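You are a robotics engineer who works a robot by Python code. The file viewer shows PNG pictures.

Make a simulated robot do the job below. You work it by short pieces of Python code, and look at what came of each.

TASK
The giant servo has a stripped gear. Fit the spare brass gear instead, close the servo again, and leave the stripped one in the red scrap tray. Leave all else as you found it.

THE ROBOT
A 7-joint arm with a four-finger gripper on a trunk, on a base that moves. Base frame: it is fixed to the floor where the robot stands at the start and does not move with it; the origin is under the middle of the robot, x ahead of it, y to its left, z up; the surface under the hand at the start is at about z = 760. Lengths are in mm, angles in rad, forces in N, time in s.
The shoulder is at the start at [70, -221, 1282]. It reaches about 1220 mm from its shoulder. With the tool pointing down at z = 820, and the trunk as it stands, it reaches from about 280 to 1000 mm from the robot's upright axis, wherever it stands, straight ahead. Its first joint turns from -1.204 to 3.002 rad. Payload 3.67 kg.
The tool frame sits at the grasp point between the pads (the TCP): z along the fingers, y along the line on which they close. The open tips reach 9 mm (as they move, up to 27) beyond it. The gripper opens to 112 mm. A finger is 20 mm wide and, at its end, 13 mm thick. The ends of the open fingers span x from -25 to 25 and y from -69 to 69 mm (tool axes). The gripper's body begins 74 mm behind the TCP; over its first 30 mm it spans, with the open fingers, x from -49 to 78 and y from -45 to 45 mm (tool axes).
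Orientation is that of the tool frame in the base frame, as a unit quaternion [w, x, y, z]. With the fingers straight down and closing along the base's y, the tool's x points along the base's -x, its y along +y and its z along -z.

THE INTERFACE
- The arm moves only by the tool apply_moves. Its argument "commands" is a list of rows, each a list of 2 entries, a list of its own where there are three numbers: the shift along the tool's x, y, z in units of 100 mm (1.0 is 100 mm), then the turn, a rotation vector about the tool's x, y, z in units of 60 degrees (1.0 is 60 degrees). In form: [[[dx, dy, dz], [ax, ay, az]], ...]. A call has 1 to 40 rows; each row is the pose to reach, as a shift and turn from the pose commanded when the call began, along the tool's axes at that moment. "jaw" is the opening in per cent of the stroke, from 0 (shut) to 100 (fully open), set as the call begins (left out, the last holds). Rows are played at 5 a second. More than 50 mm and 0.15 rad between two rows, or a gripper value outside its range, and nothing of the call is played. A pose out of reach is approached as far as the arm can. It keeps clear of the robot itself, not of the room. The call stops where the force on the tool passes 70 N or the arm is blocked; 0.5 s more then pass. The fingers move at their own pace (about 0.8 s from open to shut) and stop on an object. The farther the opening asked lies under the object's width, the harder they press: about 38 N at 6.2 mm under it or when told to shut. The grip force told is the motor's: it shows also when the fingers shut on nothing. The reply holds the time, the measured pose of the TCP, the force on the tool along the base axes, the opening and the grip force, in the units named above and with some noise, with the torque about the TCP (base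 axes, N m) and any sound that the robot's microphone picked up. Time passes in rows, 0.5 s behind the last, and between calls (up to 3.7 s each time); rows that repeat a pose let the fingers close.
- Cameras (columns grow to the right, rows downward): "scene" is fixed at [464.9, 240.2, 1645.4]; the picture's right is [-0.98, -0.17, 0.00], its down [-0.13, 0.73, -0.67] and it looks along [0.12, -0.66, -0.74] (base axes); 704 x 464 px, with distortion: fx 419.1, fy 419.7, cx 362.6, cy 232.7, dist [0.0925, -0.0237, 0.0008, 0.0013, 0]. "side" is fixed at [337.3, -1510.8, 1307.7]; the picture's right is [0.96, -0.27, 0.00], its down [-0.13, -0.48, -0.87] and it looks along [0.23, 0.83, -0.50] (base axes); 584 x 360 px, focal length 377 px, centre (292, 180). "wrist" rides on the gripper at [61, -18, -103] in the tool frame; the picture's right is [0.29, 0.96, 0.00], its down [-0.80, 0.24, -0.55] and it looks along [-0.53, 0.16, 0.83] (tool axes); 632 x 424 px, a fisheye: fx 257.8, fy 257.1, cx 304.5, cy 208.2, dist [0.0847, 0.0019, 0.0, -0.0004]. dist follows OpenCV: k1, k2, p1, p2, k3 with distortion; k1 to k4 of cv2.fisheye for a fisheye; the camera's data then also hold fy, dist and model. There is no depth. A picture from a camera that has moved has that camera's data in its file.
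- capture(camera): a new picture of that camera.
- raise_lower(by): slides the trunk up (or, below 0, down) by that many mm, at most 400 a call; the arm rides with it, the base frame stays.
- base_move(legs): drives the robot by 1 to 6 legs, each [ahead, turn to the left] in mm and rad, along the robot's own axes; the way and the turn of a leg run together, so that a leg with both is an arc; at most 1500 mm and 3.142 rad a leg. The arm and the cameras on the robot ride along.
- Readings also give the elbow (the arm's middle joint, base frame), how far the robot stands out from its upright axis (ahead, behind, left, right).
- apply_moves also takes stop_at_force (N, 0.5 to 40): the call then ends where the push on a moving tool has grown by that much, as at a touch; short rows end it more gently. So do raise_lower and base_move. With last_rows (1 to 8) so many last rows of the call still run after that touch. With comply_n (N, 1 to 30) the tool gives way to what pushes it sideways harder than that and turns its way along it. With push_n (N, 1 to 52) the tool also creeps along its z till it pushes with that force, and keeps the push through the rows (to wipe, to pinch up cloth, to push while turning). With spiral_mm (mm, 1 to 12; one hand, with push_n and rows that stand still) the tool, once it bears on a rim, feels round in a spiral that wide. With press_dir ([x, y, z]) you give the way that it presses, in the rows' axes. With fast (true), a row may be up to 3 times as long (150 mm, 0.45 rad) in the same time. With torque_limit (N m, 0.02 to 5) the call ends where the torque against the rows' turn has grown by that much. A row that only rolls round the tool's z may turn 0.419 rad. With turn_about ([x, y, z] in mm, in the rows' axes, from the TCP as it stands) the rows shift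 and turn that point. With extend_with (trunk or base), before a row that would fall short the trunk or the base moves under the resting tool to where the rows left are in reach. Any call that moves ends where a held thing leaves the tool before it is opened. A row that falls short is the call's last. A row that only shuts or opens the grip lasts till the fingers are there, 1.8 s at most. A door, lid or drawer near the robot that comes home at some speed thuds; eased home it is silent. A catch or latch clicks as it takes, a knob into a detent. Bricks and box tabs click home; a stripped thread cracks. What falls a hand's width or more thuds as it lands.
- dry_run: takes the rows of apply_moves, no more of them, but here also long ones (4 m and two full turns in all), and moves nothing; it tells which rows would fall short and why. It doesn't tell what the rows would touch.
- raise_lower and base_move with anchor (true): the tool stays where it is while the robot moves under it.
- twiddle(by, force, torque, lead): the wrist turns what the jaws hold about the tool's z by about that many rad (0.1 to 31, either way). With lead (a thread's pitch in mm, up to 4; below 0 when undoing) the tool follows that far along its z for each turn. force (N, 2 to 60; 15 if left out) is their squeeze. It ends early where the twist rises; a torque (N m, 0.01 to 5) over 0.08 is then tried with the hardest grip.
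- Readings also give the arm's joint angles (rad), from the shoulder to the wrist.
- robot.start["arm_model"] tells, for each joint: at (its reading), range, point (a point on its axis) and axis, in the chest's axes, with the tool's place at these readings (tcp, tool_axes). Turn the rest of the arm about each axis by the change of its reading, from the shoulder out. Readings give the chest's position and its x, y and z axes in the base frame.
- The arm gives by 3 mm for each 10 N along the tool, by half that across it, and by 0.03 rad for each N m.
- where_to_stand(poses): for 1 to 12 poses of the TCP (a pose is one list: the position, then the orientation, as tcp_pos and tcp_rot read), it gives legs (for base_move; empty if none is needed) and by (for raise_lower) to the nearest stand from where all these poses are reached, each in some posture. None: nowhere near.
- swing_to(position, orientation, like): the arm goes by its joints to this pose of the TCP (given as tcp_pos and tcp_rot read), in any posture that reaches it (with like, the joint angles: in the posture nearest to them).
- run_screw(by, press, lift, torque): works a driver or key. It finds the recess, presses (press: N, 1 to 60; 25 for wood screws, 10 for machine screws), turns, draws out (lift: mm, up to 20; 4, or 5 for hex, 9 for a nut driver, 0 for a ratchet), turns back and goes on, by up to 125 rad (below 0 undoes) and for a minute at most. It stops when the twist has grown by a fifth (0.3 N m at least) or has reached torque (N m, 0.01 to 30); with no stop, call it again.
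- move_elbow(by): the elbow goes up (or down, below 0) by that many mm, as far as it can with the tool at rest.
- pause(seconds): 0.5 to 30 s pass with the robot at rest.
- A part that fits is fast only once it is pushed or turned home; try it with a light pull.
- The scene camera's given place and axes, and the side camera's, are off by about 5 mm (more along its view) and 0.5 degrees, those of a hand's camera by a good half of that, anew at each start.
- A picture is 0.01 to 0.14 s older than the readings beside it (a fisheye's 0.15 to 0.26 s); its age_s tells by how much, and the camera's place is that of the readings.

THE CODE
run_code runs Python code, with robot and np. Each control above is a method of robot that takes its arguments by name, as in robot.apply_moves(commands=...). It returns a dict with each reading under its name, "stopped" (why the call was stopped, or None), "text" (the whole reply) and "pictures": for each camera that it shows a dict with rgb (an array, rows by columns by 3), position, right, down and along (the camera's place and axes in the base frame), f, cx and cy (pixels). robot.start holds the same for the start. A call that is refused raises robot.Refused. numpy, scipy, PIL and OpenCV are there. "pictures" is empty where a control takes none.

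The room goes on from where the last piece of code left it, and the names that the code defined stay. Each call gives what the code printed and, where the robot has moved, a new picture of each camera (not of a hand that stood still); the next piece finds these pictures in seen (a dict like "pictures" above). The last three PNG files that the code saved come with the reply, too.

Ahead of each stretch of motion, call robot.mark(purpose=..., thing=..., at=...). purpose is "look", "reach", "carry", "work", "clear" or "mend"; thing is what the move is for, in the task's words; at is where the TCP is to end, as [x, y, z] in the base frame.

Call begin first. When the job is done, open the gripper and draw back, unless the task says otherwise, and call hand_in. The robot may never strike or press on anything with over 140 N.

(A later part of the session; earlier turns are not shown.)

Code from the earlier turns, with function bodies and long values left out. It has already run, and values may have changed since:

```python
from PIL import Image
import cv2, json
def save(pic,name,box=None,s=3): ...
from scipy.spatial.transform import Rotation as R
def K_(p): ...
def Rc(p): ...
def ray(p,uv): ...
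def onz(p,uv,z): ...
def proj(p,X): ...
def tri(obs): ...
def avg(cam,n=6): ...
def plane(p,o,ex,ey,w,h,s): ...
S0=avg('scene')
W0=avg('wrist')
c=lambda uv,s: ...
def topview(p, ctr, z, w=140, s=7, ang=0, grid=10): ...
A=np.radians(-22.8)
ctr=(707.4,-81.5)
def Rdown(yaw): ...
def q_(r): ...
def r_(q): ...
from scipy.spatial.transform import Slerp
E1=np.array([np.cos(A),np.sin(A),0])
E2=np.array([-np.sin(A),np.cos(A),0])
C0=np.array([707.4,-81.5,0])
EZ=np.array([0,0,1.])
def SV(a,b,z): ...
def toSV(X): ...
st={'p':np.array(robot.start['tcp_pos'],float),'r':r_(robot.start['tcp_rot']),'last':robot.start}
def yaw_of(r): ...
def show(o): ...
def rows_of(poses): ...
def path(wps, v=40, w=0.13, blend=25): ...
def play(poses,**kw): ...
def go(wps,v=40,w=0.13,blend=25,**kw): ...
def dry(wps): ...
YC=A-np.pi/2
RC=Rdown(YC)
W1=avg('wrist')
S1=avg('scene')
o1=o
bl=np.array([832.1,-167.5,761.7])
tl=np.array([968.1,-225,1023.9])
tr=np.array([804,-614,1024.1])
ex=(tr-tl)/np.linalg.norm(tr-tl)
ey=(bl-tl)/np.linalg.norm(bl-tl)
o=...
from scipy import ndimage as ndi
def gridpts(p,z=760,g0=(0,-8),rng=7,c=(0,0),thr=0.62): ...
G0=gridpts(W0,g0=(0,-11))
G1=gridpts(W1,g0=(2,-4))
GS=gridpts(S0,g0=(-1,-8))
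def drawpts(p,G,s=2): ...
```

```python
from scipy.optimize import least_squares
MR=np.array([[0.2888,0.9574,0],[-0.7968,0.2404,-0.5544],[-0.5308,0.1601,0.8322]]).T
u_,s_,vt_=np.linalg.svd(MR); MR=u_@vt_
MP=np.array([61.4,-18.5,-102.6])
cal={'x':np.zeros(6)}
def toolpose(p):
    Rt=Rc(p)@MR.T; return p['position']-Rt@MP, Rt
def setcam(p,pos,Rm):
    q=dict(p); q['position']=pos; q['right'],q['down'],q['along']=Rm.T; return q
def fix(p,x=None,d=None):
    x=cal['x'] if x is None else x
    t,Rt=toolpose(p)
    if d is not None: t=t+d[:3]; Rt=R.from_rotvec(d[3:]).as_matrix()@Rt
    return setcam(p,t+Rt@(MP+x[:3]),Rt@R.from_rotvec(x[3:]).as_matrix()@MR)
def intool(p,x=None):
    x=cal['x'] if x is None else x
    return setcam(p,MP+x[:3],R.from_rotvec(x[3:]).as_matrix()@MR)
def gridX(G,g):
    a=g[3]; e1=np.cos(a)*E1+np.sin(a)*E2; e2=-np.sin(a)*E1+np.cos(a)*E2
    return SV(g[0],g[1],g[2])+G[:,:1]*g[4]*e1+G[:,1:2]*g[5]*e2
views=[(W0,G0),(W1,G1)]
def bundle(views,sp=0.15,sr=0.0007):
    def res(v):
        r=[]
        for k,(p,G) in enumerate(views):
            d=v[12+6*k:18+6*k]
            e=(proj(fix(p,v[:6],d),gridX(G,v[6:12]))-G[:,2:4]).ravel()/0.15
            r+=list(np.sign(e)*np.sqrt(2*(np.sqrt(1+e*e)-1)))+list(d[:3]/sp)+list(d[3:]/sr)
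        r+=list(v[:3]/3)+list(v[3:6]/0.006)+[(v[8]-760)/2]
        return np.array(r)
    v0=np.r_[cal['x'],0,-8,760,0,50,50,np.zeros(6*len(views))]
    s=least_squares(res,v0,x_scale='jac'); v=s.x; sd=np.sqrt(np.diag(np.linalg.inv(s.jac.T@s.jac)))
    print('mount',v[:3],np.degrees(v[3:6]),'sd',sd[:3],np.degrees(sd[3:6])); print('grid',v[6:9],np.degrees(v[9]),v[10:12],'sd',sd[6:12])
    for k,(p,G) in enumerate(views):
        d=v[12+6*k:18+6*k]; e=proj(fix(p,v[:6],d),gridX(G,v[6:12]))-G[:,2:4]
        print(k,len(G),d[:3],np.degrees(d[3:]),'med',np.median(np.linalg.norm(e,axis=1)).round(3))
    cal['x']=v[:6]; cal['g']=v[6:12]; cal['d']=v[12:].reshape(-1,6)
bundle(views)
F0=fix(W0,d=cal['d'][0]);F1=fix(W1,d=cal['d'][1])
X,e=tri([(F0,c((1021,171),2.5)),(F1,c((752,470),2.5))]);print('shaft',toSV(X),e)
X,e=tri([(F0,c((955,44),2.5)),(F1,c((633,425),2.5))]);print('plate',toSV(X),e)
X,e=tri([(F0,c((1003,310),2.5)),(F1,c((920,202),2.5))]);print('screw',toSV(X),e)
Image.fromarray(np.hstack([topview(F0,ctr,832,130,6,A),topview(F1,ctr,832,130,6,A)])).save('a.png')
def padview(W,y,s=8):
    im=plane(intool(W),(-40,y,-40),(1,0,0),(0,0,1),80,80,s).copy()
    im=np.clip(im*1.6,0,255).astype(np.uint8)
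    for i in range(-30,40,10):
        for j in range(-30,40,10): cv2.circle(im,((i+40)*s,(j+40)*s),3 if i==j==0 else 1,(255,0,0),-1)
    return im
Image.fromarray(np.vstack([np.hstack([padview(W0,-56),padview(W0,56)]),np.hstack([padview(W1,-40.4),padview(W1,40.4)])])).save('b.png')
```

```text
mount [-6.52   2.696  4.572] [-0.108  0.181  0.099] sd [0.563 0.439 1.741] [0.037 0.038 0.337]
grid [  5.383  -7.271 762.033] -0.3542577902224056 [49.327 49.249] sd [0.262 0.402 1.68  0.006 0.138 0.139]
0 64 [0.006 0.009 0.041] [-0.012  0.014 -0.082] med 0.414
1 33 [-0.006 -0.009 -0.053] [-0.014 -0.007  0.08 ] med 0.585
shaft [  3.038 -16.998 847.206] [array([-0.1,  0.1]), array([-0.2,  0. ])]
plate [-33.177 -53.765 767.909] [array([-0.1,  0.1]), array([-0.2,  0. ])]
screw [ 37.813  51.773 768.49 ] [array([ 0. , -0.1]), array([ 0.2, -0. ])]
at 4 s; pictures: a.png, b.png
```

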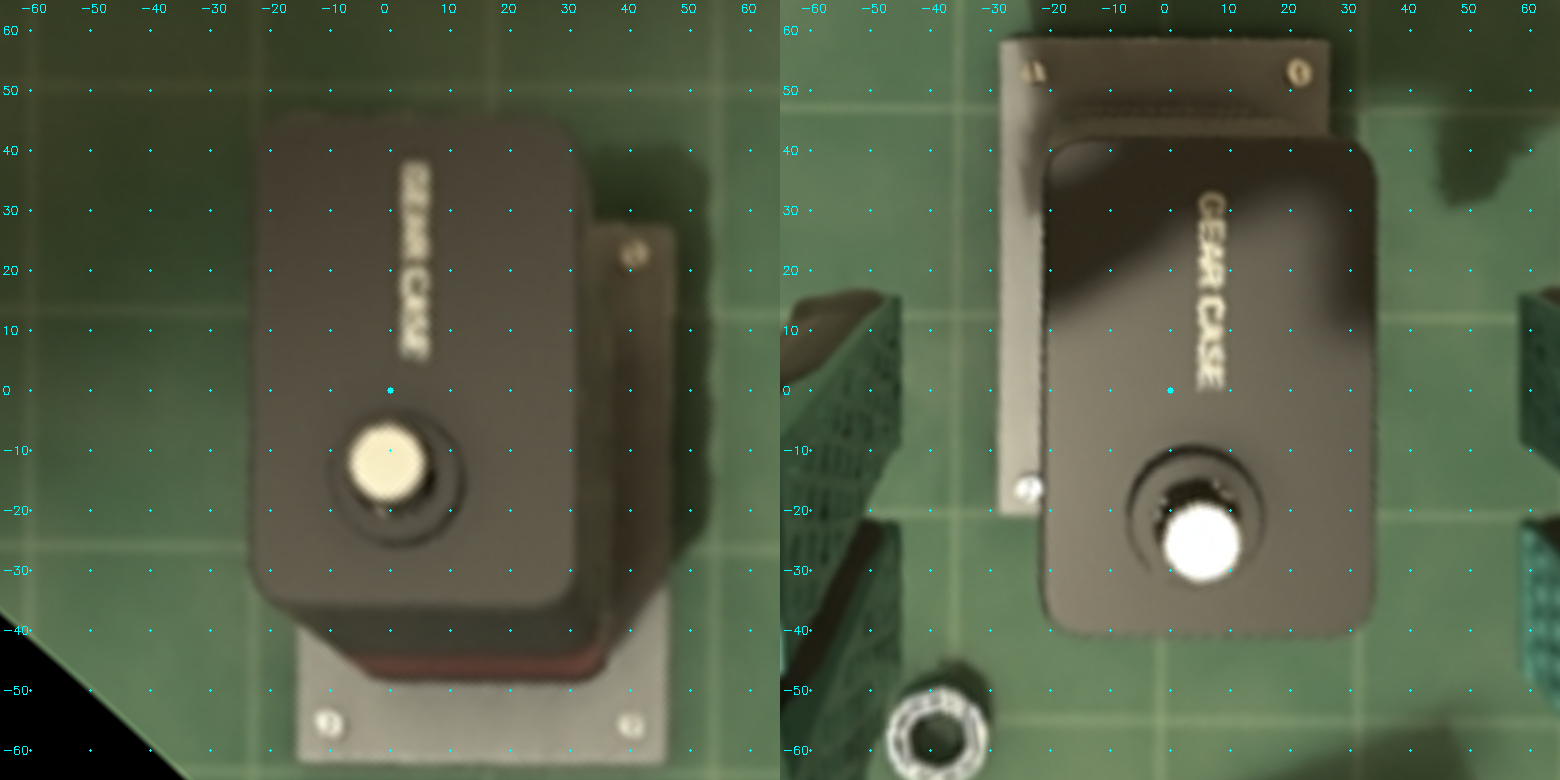

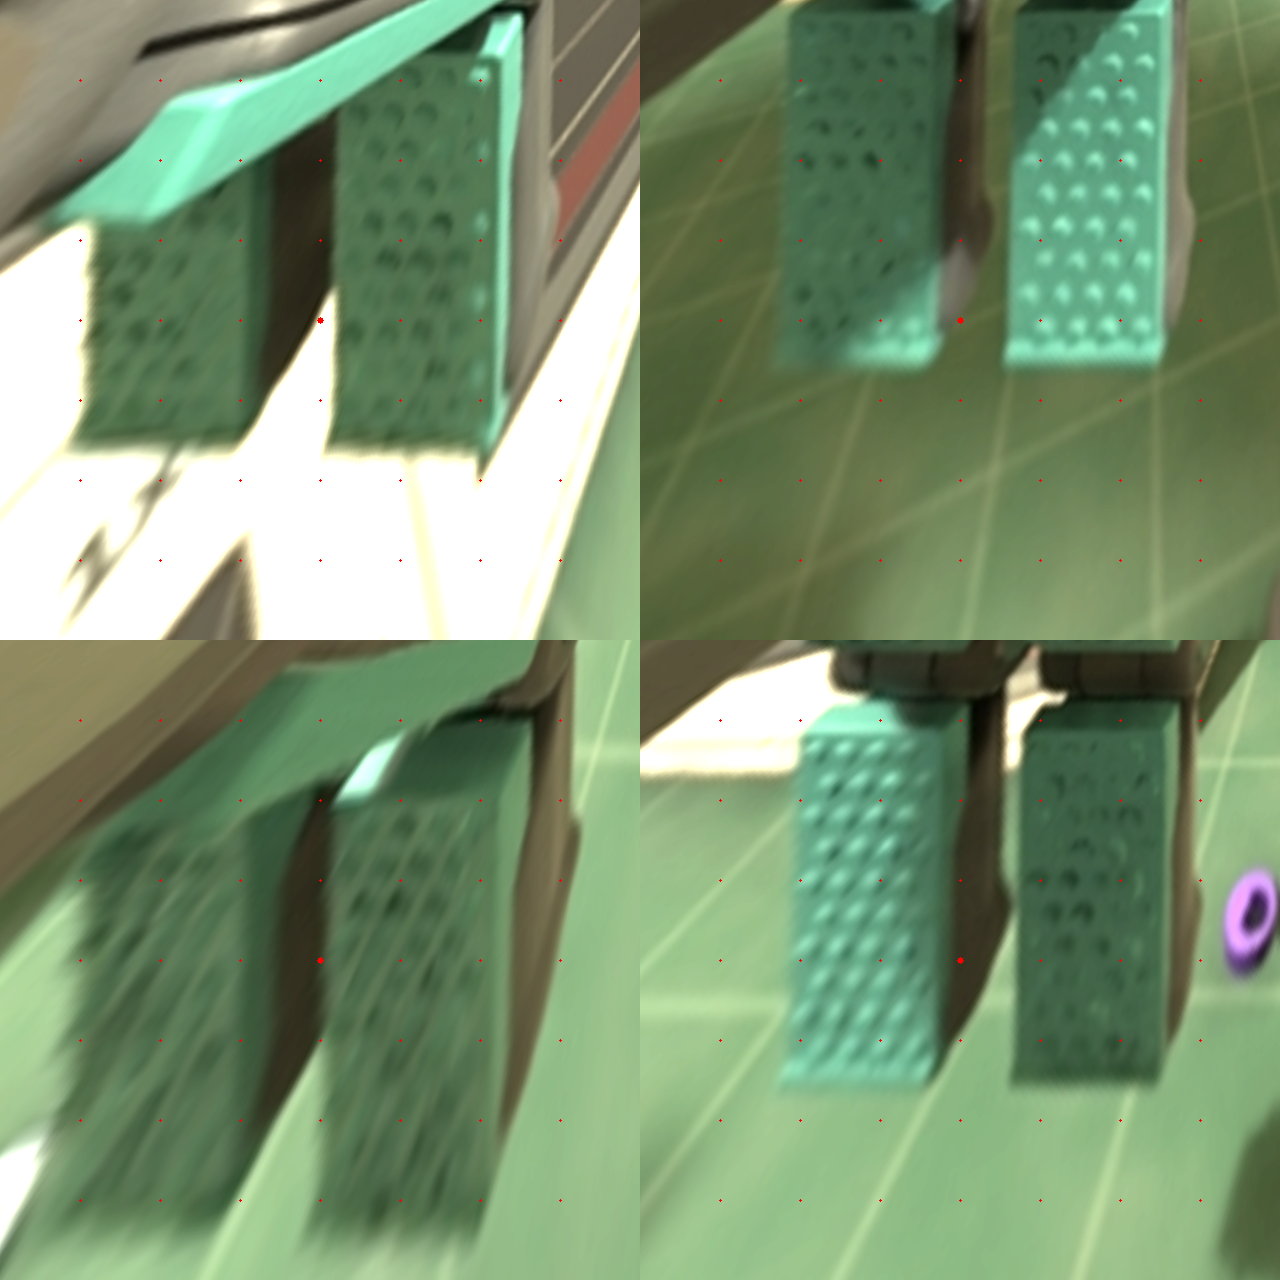

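```python
def freefit(p,G,intr=False,dist=False):
    def cam(v):
        q=setcam(p,p['position']+v[:3],R.from_rotvec(v[3:6]).as_matrix()@Rc(p))
        if intr: q['f']+=v[6];q['fy']+=v[7];q['cx']+=v[8];q['cy']+=v[9]
        if dist: q['dist']=p['dist']+np.r_[v[10],np.zeros(len(p['dist'])-1)]
        return q
    f=lambda v:(proj(cam(v),gridX(G,[0,-8,760,0,50,50]))-G[:,2:4]).ravel()
    s=least_squares(f,np.zeros(6+4*intr+dist),loss='soft_l1',f_scale=.2,x_scale='jac')
    e=s.fun.reshape(-1,2); print(s.x[:3],np.degrees(s.x[3:6]),s.x[6:],'med',np.median(np.linalg.norm(e,axis=1)).round(3)); return e
for nm,(p,G) in zip('abc',views+[(S0,GS)]):
    e=freefit(p,G);freefit(p,G,True);freefit(p,G,True,True)
    im=drawpts(p,G,1.5)
    for g,ee in zip(G,e): cv2.line(im,(int(g[2]*1.5),int(g[3]*1.5)),(int(g[2]*1.5+ee[0]*40),int(g[3]*1.5+ee[1]*40)),(255,255,0),1)
    Image.fromarray(im).save(nm+'.png')
```

```text
[ 1.995  3.089 -2.008] [0.092 0.196 0.153] [] med 0.436
[0.895 1.132 0.387] [0.189 0.015 0.113] [ 1.953  1.869 -0.986  0.865] med 0.443
[ 5.499  2.556 -1.987] [0.122 0.401 0.137] [-1.186 -2.355 -0.733  0.943  0.007] med 0.44
[-5.857 -4.45  -3.669] [ 0.063 -0.185  0.368] [] med 0.585
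[-7.955 -2.923 -0.819] [-0.104 -0.27   0.342] [ 3.038  2.663 -1.69   1.096] med 0.634
[-8.577 -9.638 -4.364] [ 0.687 -0.39   0.365] [-3.395 -5.932 -1.464  1.046  0.013] med 0.624
[-2.202 -9.322 -4.278] [ 0.497 -0.265  0.143] [] med 0.35
[  3.094 -38.747 -23.826] [ 1.857 -0.287  0.246] [-11.532 -15.336  -1.938   6.195] med 0.332
[  0.801 -39.373 -33.394] [ 2.428 -0.493  0.424] [-12.978 -14.757  -3.367  11.904   0.006] med 0.328
at 4 s; pictures: a.png, b.png, c.png
```

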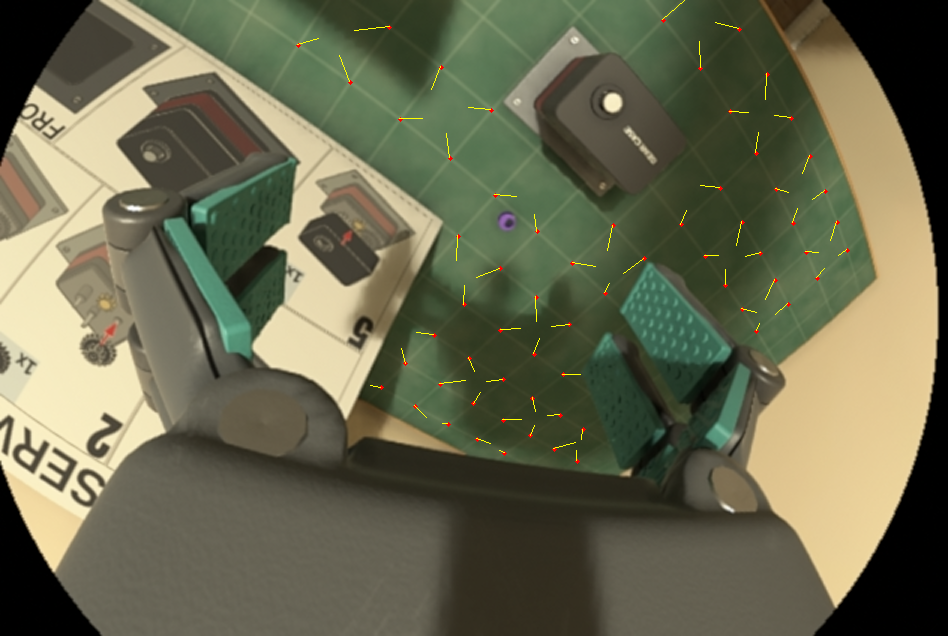

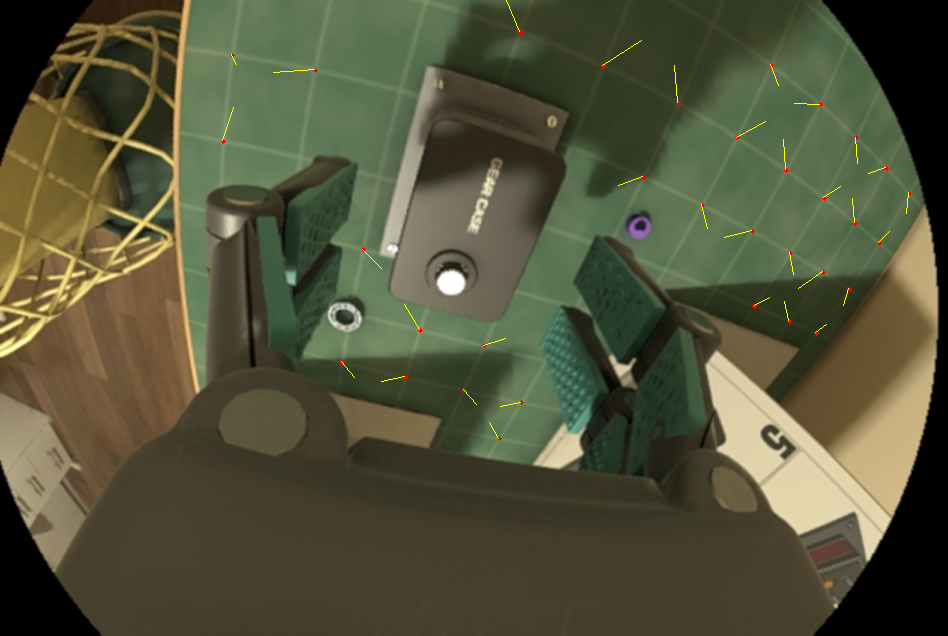

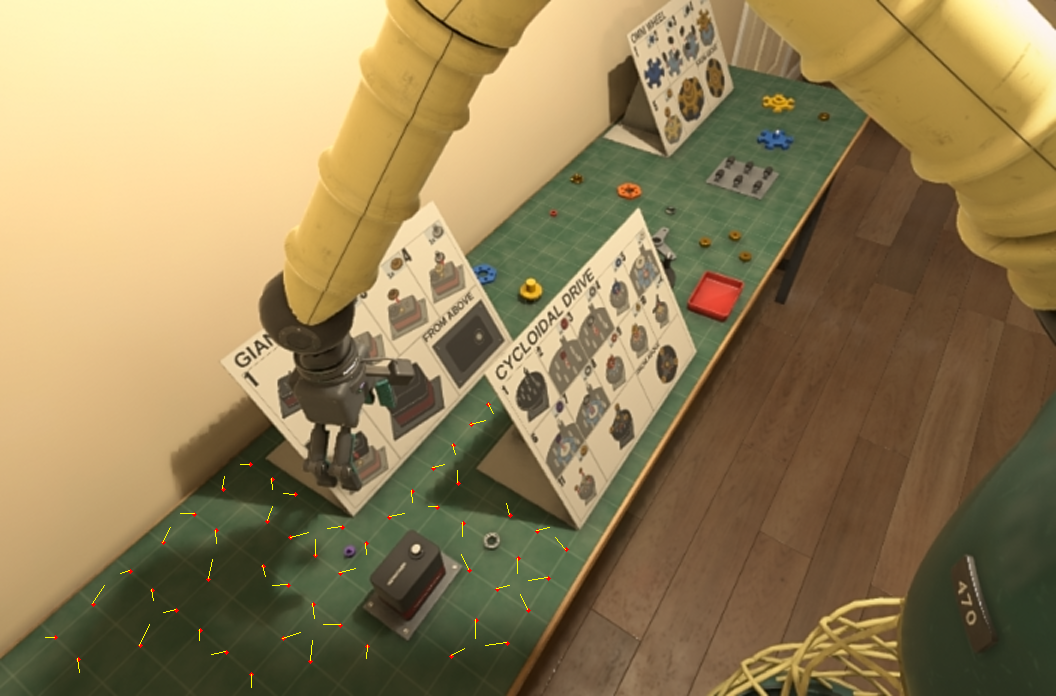

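```python
xo=cal['x'].copy()
def pv(W,y,px,py): return proj(intool(W,xo),(px/8-40,y,py/8-40))
# pad edges as seen: (pixel, y plane, kind, value)
padobs=[]
for px,xv in((92,-25),(248,-5),(337,5),(497,25)): padobs+=[(pv(W0,-56,px,300),-56,0,xv),(pv(W0,-56,px-1,400),-56,0,xv)]
for (pa,pb),xv in(((148,140),-25),((303,298),-5),((374,368),5),((526,522),25)): padobs+=[(pv(W0,56,pa,60),56,0,xv),(pv(W0,56,pb,320),56,0,xv)]
padobs+=[(pv(W0,-56,410,440),-56,2,9),(pv(W0,-56,160,440),-56,2,9),(pv(W0,56,440,362),56,2,9),(pv(W0,56,220,363),56,2,9)]
def gridX(G,g):
    a=g[3]; e1=np.cos(a)*E1+np.sin(a)*E2; e2=-np.sin(a)*E1+np.cos(a)*E2
    return SV(g[0],g[1],g[2])+(G[:,:1]*g[4]+G[:,:1]%2*g[6])*e1+(G[:,1:2]*g[5]+G[:,1:2]%2*g[7])*e2
def bundle(views,sp=0.25,sr=0.001,wp=1.0,extra=None,sg=0.1):
    def padres(x):
        q=intool(W0,x); r=[]
        for uv,y,k,val in padobs:
            d=ray(q,uv)[0]; X=q['position']+d*(y-q['position'][1])/d[1]; r.append(X[k]-val)
        return np.array(r)
    def res(v):
        r=[]
        for k,(p,G) in enumerate(views):
            d=v[14+6*k:20+6*k]
            e=(proj(fix(p,v[:6],d),gridX(G,v[6:14]))-G[:,2:4]).ravel()/0.15
            r+=list(e/(1+e*e/4)**.3)+list(d[:3]/sp)+list(d[3:]/sr)
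        r+=list(v[:3]/3)+list(v[3:6]/0.005)+[(v[8]-760)/2,(v[10]-50)/sg,(v[11]-50)/sg]+list(padres(v[:6])*wp)
        if extra: r+=list(extra(v[:6]))
        return np.array(r)
    v0=np.r_[np.zeros(6),0,-8,760,0,50,50,0,0,np.zeros(6*len(views))]
    s=least_squares(res,v0,x_scale='jac'); v=s.x; sd=np.sqrt(np.diag(np.linalg.inv(s.jac.T@s.jac)))
    print('mount',v[:3],np.degrees(v[3:6]),'sd',sd[:3],np.degrees(sd[3:6])); print('grid',v[6:9],np.degrees(v[9]),v[10:14],'sd',sd[6:12]); print('pad',padres(v[:6]).round(1))
    for k,(p,G) in enumerate(views):
        d=v[14+6*k:20+6*k]; e=proj(fix(p,v[:6],d),gridX(G,v[6:14]))-G[:,2:4]
        print(k,len(G),d[:3],np.degrees(d[3:]),'med',np.median(np.linalg.norm(e,axis=1)).round(3))
    cal['x']=v[:6]; cal['g']=v[6:14]; cal['d']=v[14:].reshape(-1,6)
bundle(views,wp=0);bundle(views,wp=1)
F0=fix(W0,d=cal['d'][0]);F1=fix(W1,d=cal['d'][1])
X,e=tri([(F0,c((1021,171),2.5)),(F1,c((752,470),2.5))]);print('shaft',toSV(X),e)
X,e=tri([(F0,c((955,44),2.5)),(F1,c((633,425),2.5))]);print('plate',toSV(X),e)
X,e=tri([(F0,c((1003,310),2.5)),(F1,c((920,202),2.5))]);print('screw',toSV(X),e)
Image.fromarray(np.hstack([topview(F0,ctr,835,130,6,A),topview(F1,ctr,835,130,6,A)])).save('a.png')
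Image.fromarray(np.vstack([np.hstack([padview(W0,-56),padview(W0,56)]),np.hstack([padview(W1,-40.4),padview(W1,40.4)])])).save('b.png')
Image.fromarray(np.clip(plane(F0,SV(-40,-39,850),E1,-EZ,80,100,8)*1.8,0,255).astype(np.uint8)).save('c.png')
```

```text
mount [-5.919  1.483  2.116] [-0.093  0.188  0.071] sd [0.495 0.369 1.688] [0.043 0.044 0.283]
grid [  5.044  -8.205 760.938] -0.32036817610767593 [49.952 49.904 -1.103  1.067] sd [0.252 0.387 1.669 0.005 0.066 0.067]
pad [-0.4 -0.5 -1.5 -1.6 -0.7 -0.8 -1.3 -1.4  2.9  1.9  2.6  1.9  1.6  0.8
  0.9  0.4  0.1  0.2 -4.4 -4.3]
0 64 [0.018 0.019 0.536] [ 0.02   0.027 -0.073] med 0.085
1 33 [-0.018 -0.019 -0.551] [-0.009  0.022  0.071] med 0.102
mount [-6.087  0.858  4.473] [-0.1    0.197  0.144] sd [0.246 0.288 0.49 ] [0.043 0.044 0.167]
grid [  4.905  -8.513 758.369] -0.38662971162110915 [49.998 49.95  -1.112  1.07 ] sd [0.212 0.283 0.618 0.003 0.061 0.061]
pad [ 1.   0.8 -0.5 -0.6  0.1 -0.  -0.9 -1.   1.9  0.8  1.8  1.1  0.9  0.1
  0.4 -0.1  0.6  0.5 -1.1 -0.9]
0 64 [-0.402  0.256  0.592] [ 0.023  0.03  -0.06 ] med 0.085
1 33 [ 0.402 -0.256 -0.566] [-0.021  0.023  0.078] med 0.105
shaft [  1.978 -17.752 844.601] [array([-0.,  0.]), array([-0.,  0.])]
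plate [-34.859 -55.011 764.176] [array([-0.,  0.]), array([-0.,  0.])]
screw [ 37.269  52.069 764.624] [array([ 0. , -0.2]), array([ 0.3, -0.1])]
at 4 s; pictures: a.png, b.png, c.png
```

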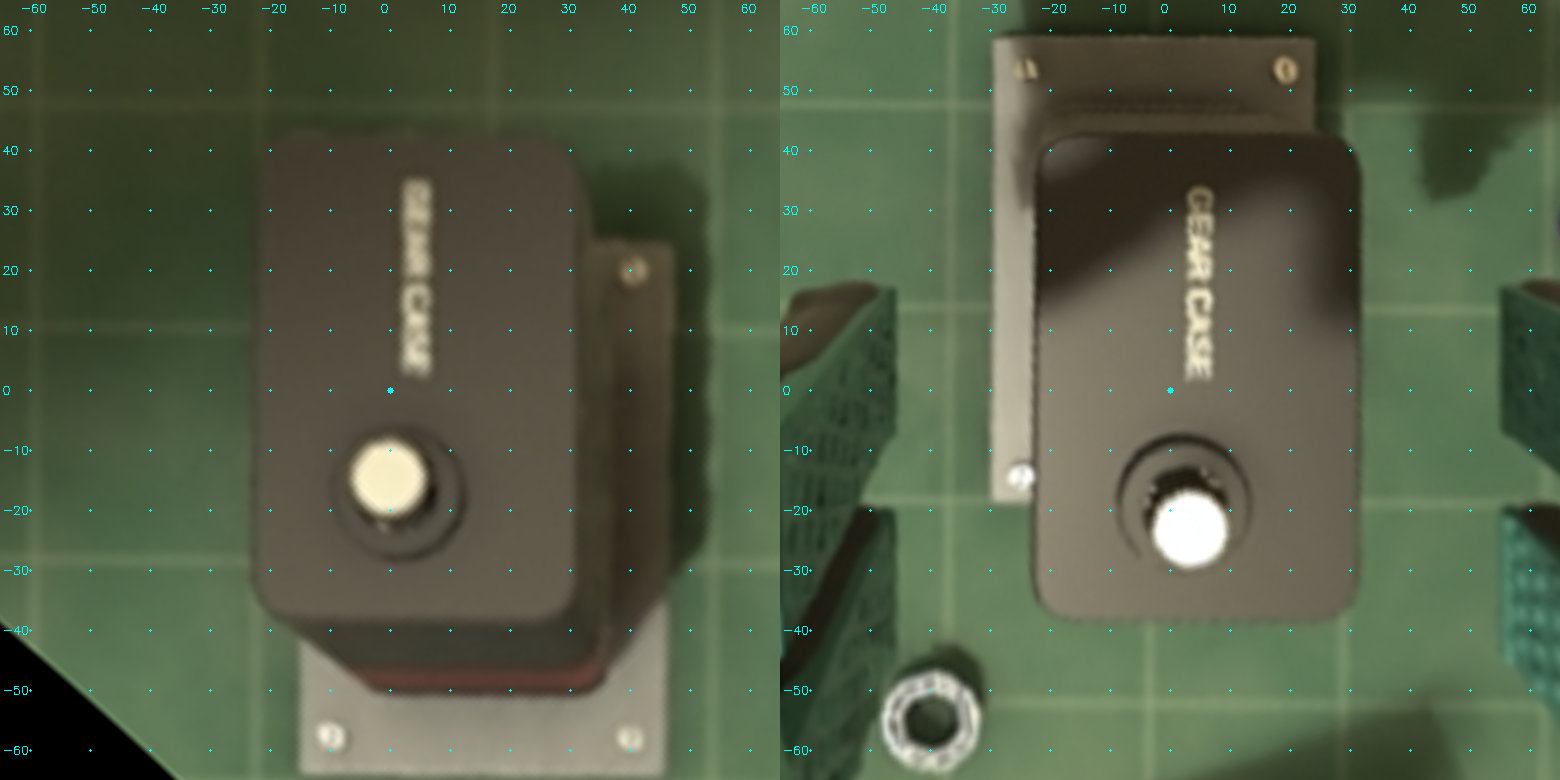

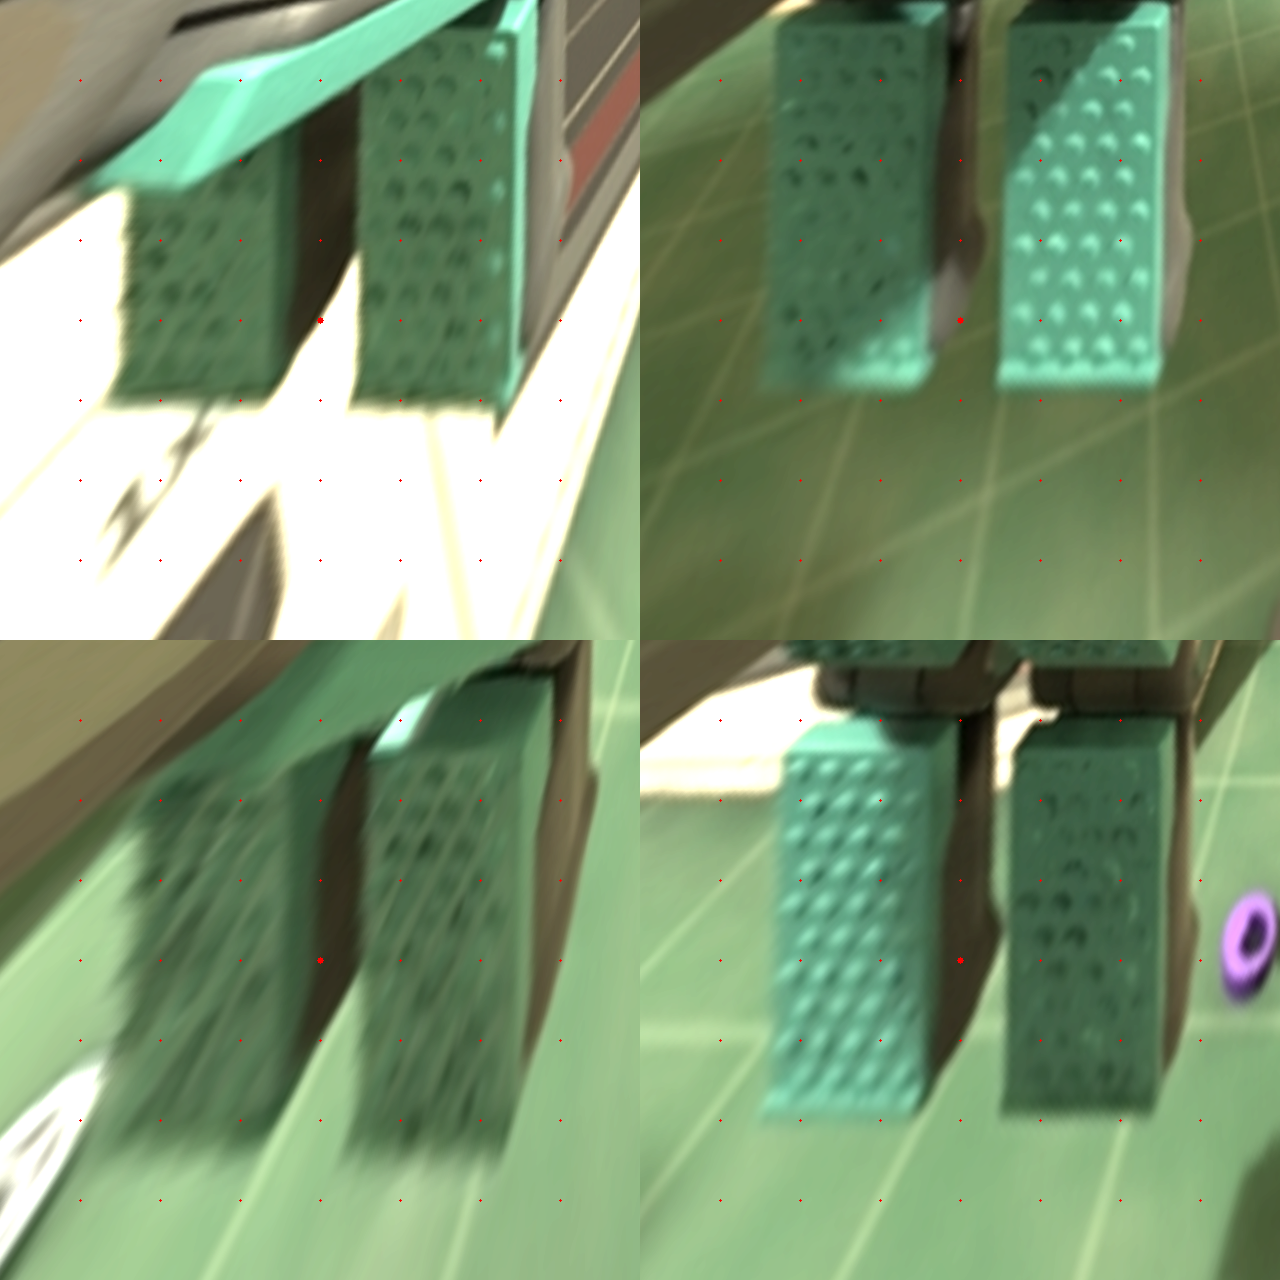

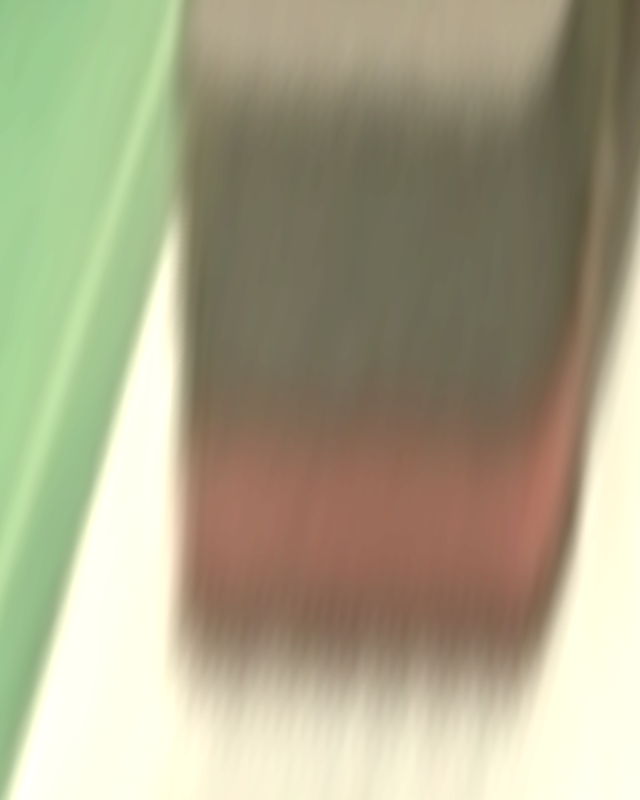

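```python
def gridpts(p,rng=5,thr=0.55):
    g=cal['g']; out=[]; s=4; w=34
    cs=toSV(p['position']); ci,cj=int(round(cs[0]/50)),int(round(cs[1]/50))
    n=int(22*s); ax=(np.arange(n)-(n-1)/2)/s
    t=np.maximum(np.exp(-ax[None]**2/2/.9**2),np.exp(-ax[:,None]**2/2/.9**2)).astype(np.float32)
    for i in range(max(-3,ci-rng),min(7,ci+rng)+1):
        for j in range(cj-rng,cj+rng+1):
            X=gridX(np.array([[i,j]]),g)[0]; uv=proj(p,X)
            if not(8<uv[0]<p['rgb'].shape[1]-8 and 8<uv[1]<p['rgb'].shape[0]-8): continue
            im=topview(p,X,X[2],w,s,A,0).astype(np.float32)
            gg=np.log(im[...,0]+im[...,1]+10); gg=gg-ndi.median_filter(gg[::2,::2],15).repeat(2,0).repeat(2,1)
            m=cv2.matchTemplate(gg.astype(np.float32),t,cv2.TM_CCOEFF_NORMED)
            y,x=np.unravel_index(m.argmax(),m.shape)
            if m[y,x]<thr or min(x,y)<1 or max(x,y)>m.shape[0]-2: continue
            pa=im[y:y+n,x:x+n]
            if (pa[...,1]>pa[...,0]*1.02).mean()<.97: continue
            dx=.5*(m[y,x-1]-m[y,x+1])/(m[y,x-1]-2*m[y,x]+m[y,x+1]);dy=.5*(m[y-1,x]-m[y+1,x])/(m[y-1,x]-2*m[y,x]+m[y+1,x])
            Y=X+E1*((x+dx+n/2)/s-w/2)-E2*((y+dy+n/2)/s-w/2)
            out.append((i,j,*proj(p,Y),m[y,x]))
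    return np.array(out).reshape(-1,5)
allv=[]
def locate(W,quiet=False,G=None):
    if G is None: G=gridpts(fix(W)); allv.append((W,G))
    def f(d):
        e=(proj(fix(W,d=d),gridX(G,cal['g']))-G[:,2:4]).ravel()/0.15 if len(G) else np.zeros(0)
        return np.r_[e/(1+e*e/4)**.4,d[:3]/.6,d[3:]/.002]
    d=least_squares(f,np.zeros(6),x_scale=[1,1,1,.005,.005,.005]).x
    F=fix(W,d=d); t,Rt=toolpose(W); F['tp']=t+d[:3]; F['tr']=R.from_rotvec(d[3:])*R.from_matrix(Rt); F['raw']=W; F['G']=G
    med=np.median(np.linalg.norm((proj(F,gridX(G,cal['g']))-G[:,2:4]).reshape(-1,2),axis=1)) if len(G) else -1
    if not quiet: print('loc n',len(G),'med %.2f'%med,'d',d[:3],np.degrees(d[3:]),'tool',toSV(F['tp']),np.degrees(yaw_of(F['tr'])))
    return F
def look(n=5): return locate(avg('wrist',n))
F1=locate(W1)
YC=A-np.pi/2-np.radians(0.38); RC=Rdown(YC)
go([(SV(4.3,1.6,840),RC)],v=20)
F2=look()
Image.fromarray(topview(F2,ctr,835,110,9,A)).save('a.png')
```

```text
loc n 30 med 0.13 d [ 0.496 -0.261 -0.631] [-0.029  0.033  0.083] tool [ -0.219   1.063 884.936] [-112.573   -0.129   -0.108]
t 5.1 stop: None | sv [  5.39    0.855 839.2  ] ypr [-113.255   -0.191   -0.126] | cmd [  4.3   1.6 840. ] | F [0.0, -0.1, 0.4] M [0.01, 0.02, -0.02] open 80.9 grip 0.1
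    ["joints allow a turn about the tool's z of: [0.349, -6.109]"]
loc n 22 med 0.09 d [1.565 1.337 2.056] [ 0.021  0.024 -0.083] tool [  4.264   3.045 841.781] [-113.204   -0.167   -0.232]
at 5 s; pictures: scene, wrist, side, a.png
```

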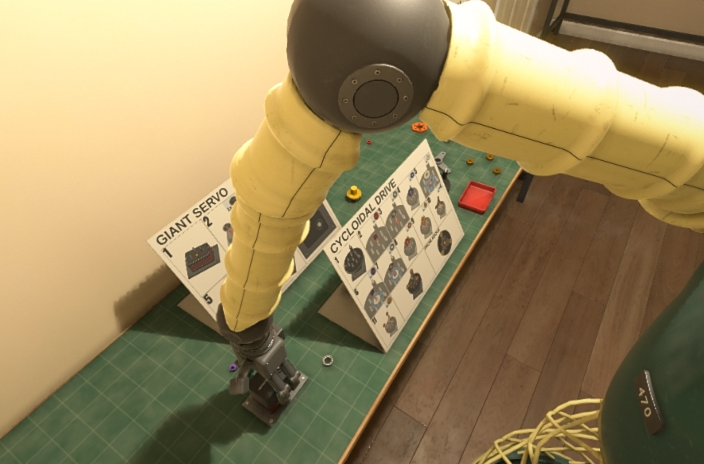

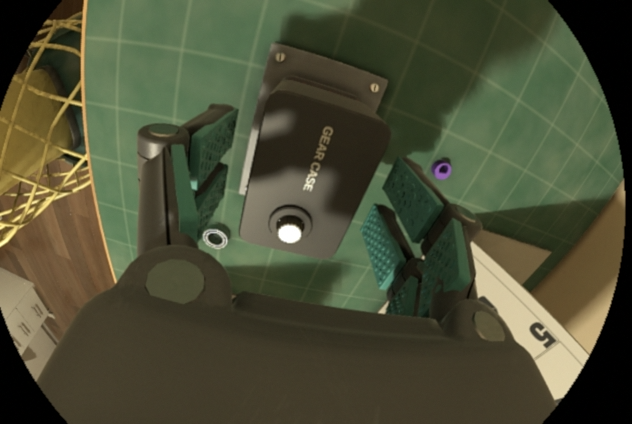

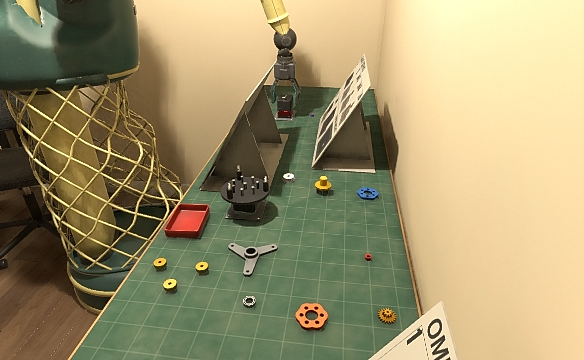

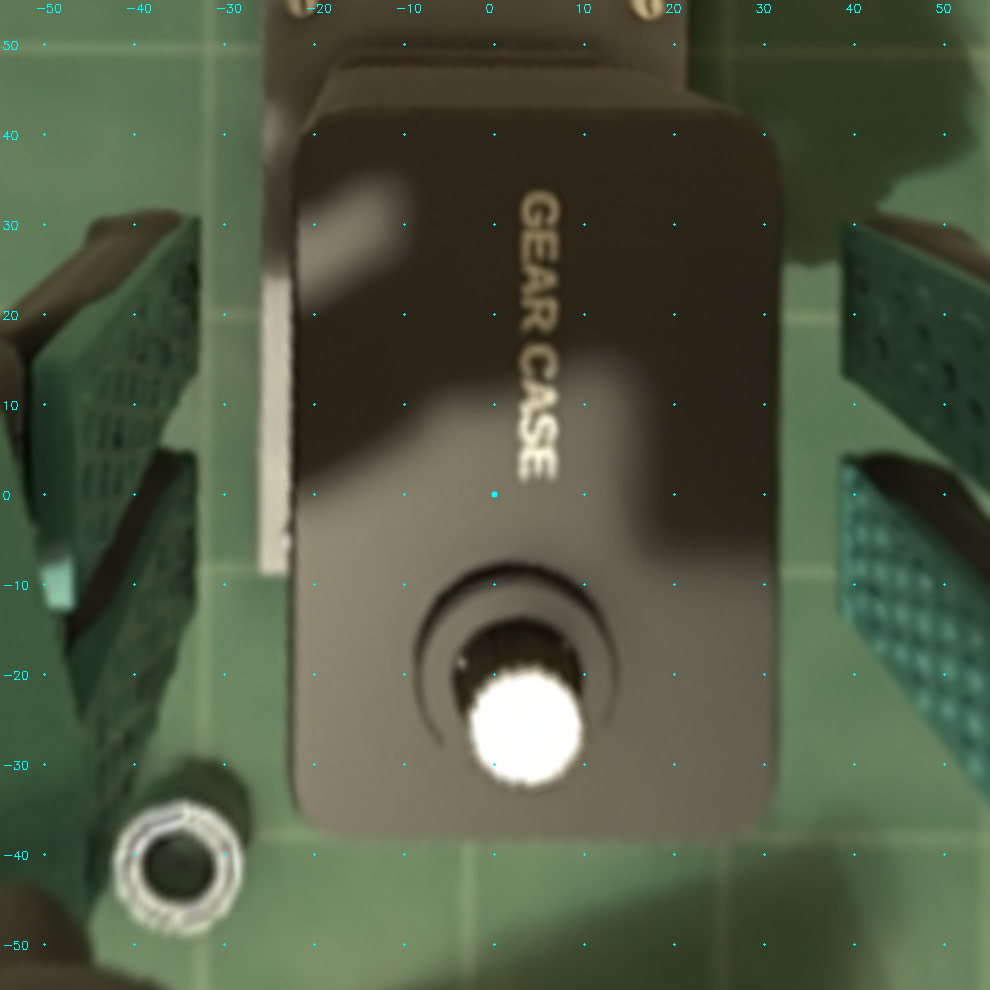

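```python
def hold(n=1,**kw): return play([(st['p'],st['r'])]*n,**kw)
print(st['last']['joint angles'],st['last']['elbow'],st['last']['chest position'])
o=hold(3,jaw=38)
F3=look()
Image.fromarray(topview(F3,ctr,835,110,9,A)).save('a.png')
Image.fromarray(np.hstack([padview(F3['raw'],-27),padview(F3['raw'],27)])).save('b.png')
```

```text
[2.1, -0.298, 0.005, 1.759, 0.426, -0.353, 1.834] [518.0, -67.9, 1501.0] [-0.9, 0.8, 1282.1]
t 6.3 stop: None | sv [  4.546   2.345 840.6  ] ypr [-113.16     0.033    0.159] | cmd [  4.3   1.6 840. ] | F [1.0, -0.1, 1.8] M [0.0, -0.1, -0.01] open 55.2 grip 37.9
    ['mean force: [-0.11, -0.19, 0.96]', "joints allow a turn about the tool's z of: [0.349, -6.109]"]
loc n 24 med 0.10 d [0.097 2.356 0.307] [ 0.037 -0.01  -0.062] tool [  3.769   2.997 840.791] [-113.215    0.129    0.241]
at 6 s; pictures: scene, wrist, side, a.png, b.png
```

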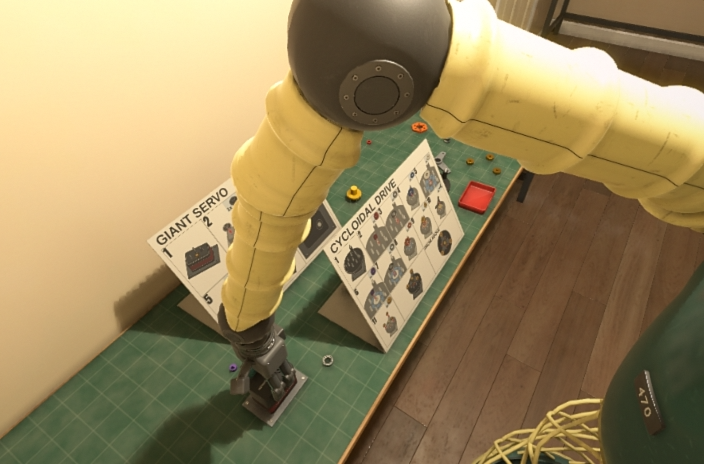

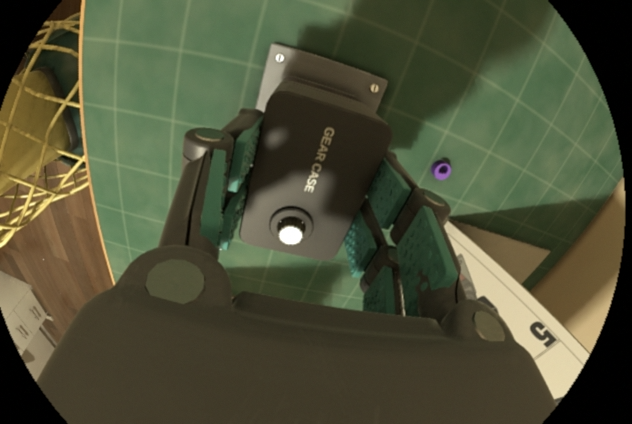

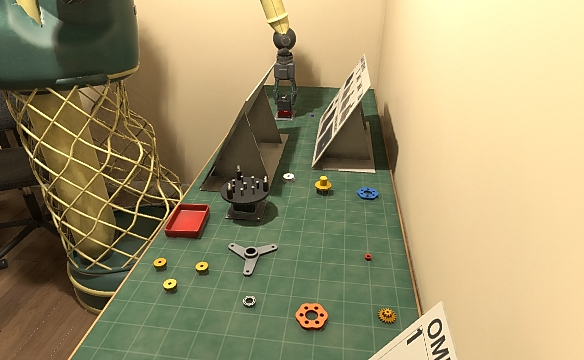

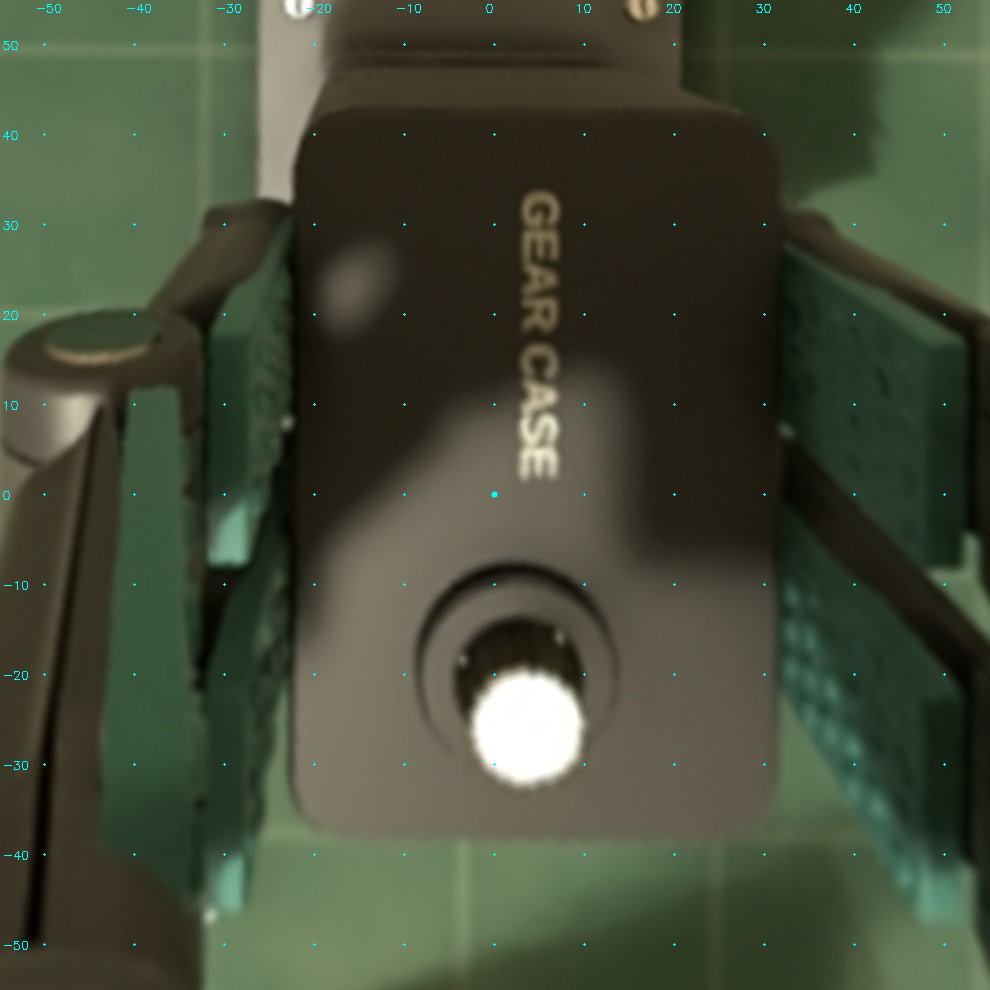

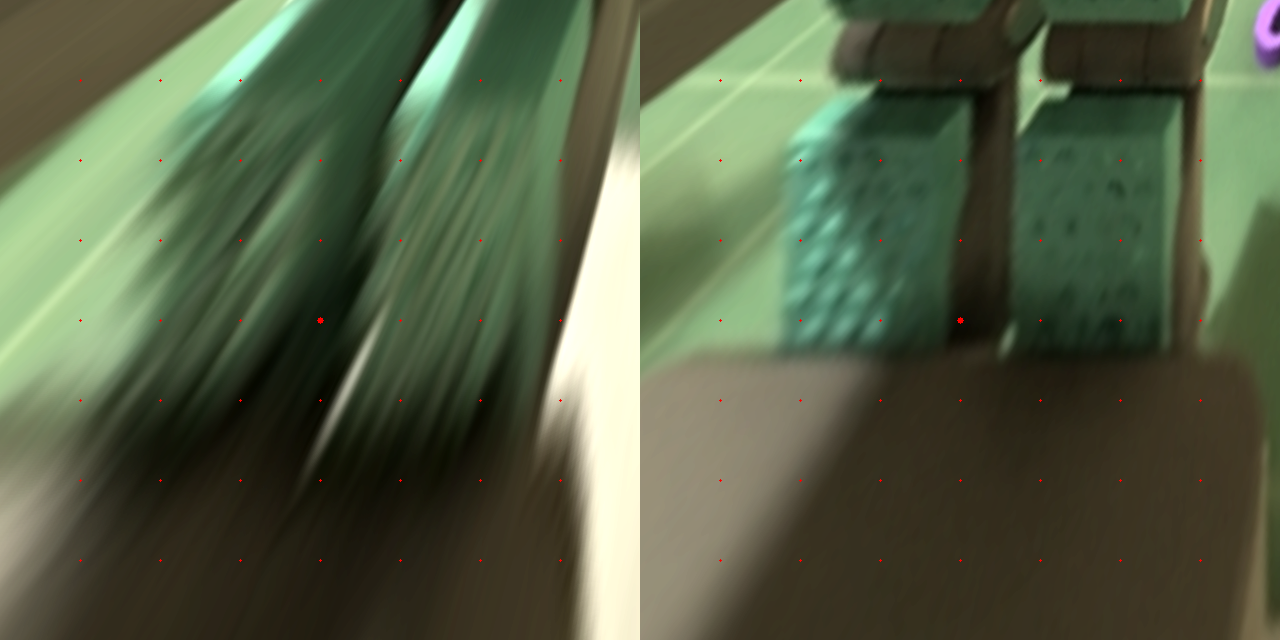

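```python
COVER_CMD=st['p'].copy()
robot.mark(purpose='carry',thing='servo cover',at=list(SV(4.3,160,797)))
o=play([(COVER_CMD+EZ*h,RC) for h in (1.5,3.5,6,9,13,18,24,31,39,47,55,61,64)])
F4=look()
save(F4,'a.png',s=2)
save(avg('scene',3),'b.png',(215,330,335,440),8)
save(avg('side',3),'c.png',(255,60,315,130),12)
```

```text
t 9.2 stop: None | sv [  5.056   1.908 904.3  ] ypr [-113.001   -0.096   -0.063] | cmd [  4.3   1.6 904. ] | F [-0.6, -0.3, -0.3] M [0.02, 0.04, 0.01] open 55.2 grip 37.7
    ["joints allow a turn about the tool's z of: [0.175, -6.109]", 'heard: pop']
loc n 27 med 0.08 d [ 0.111  1.589 -1.232] [-0.033 -0.062 -0.038] tool [  3.967   2.46  902.515] [-113.16     0.054    0.103]
at 9 s; pictures: scene, wrist, side, a.png, b.png, c.png
```

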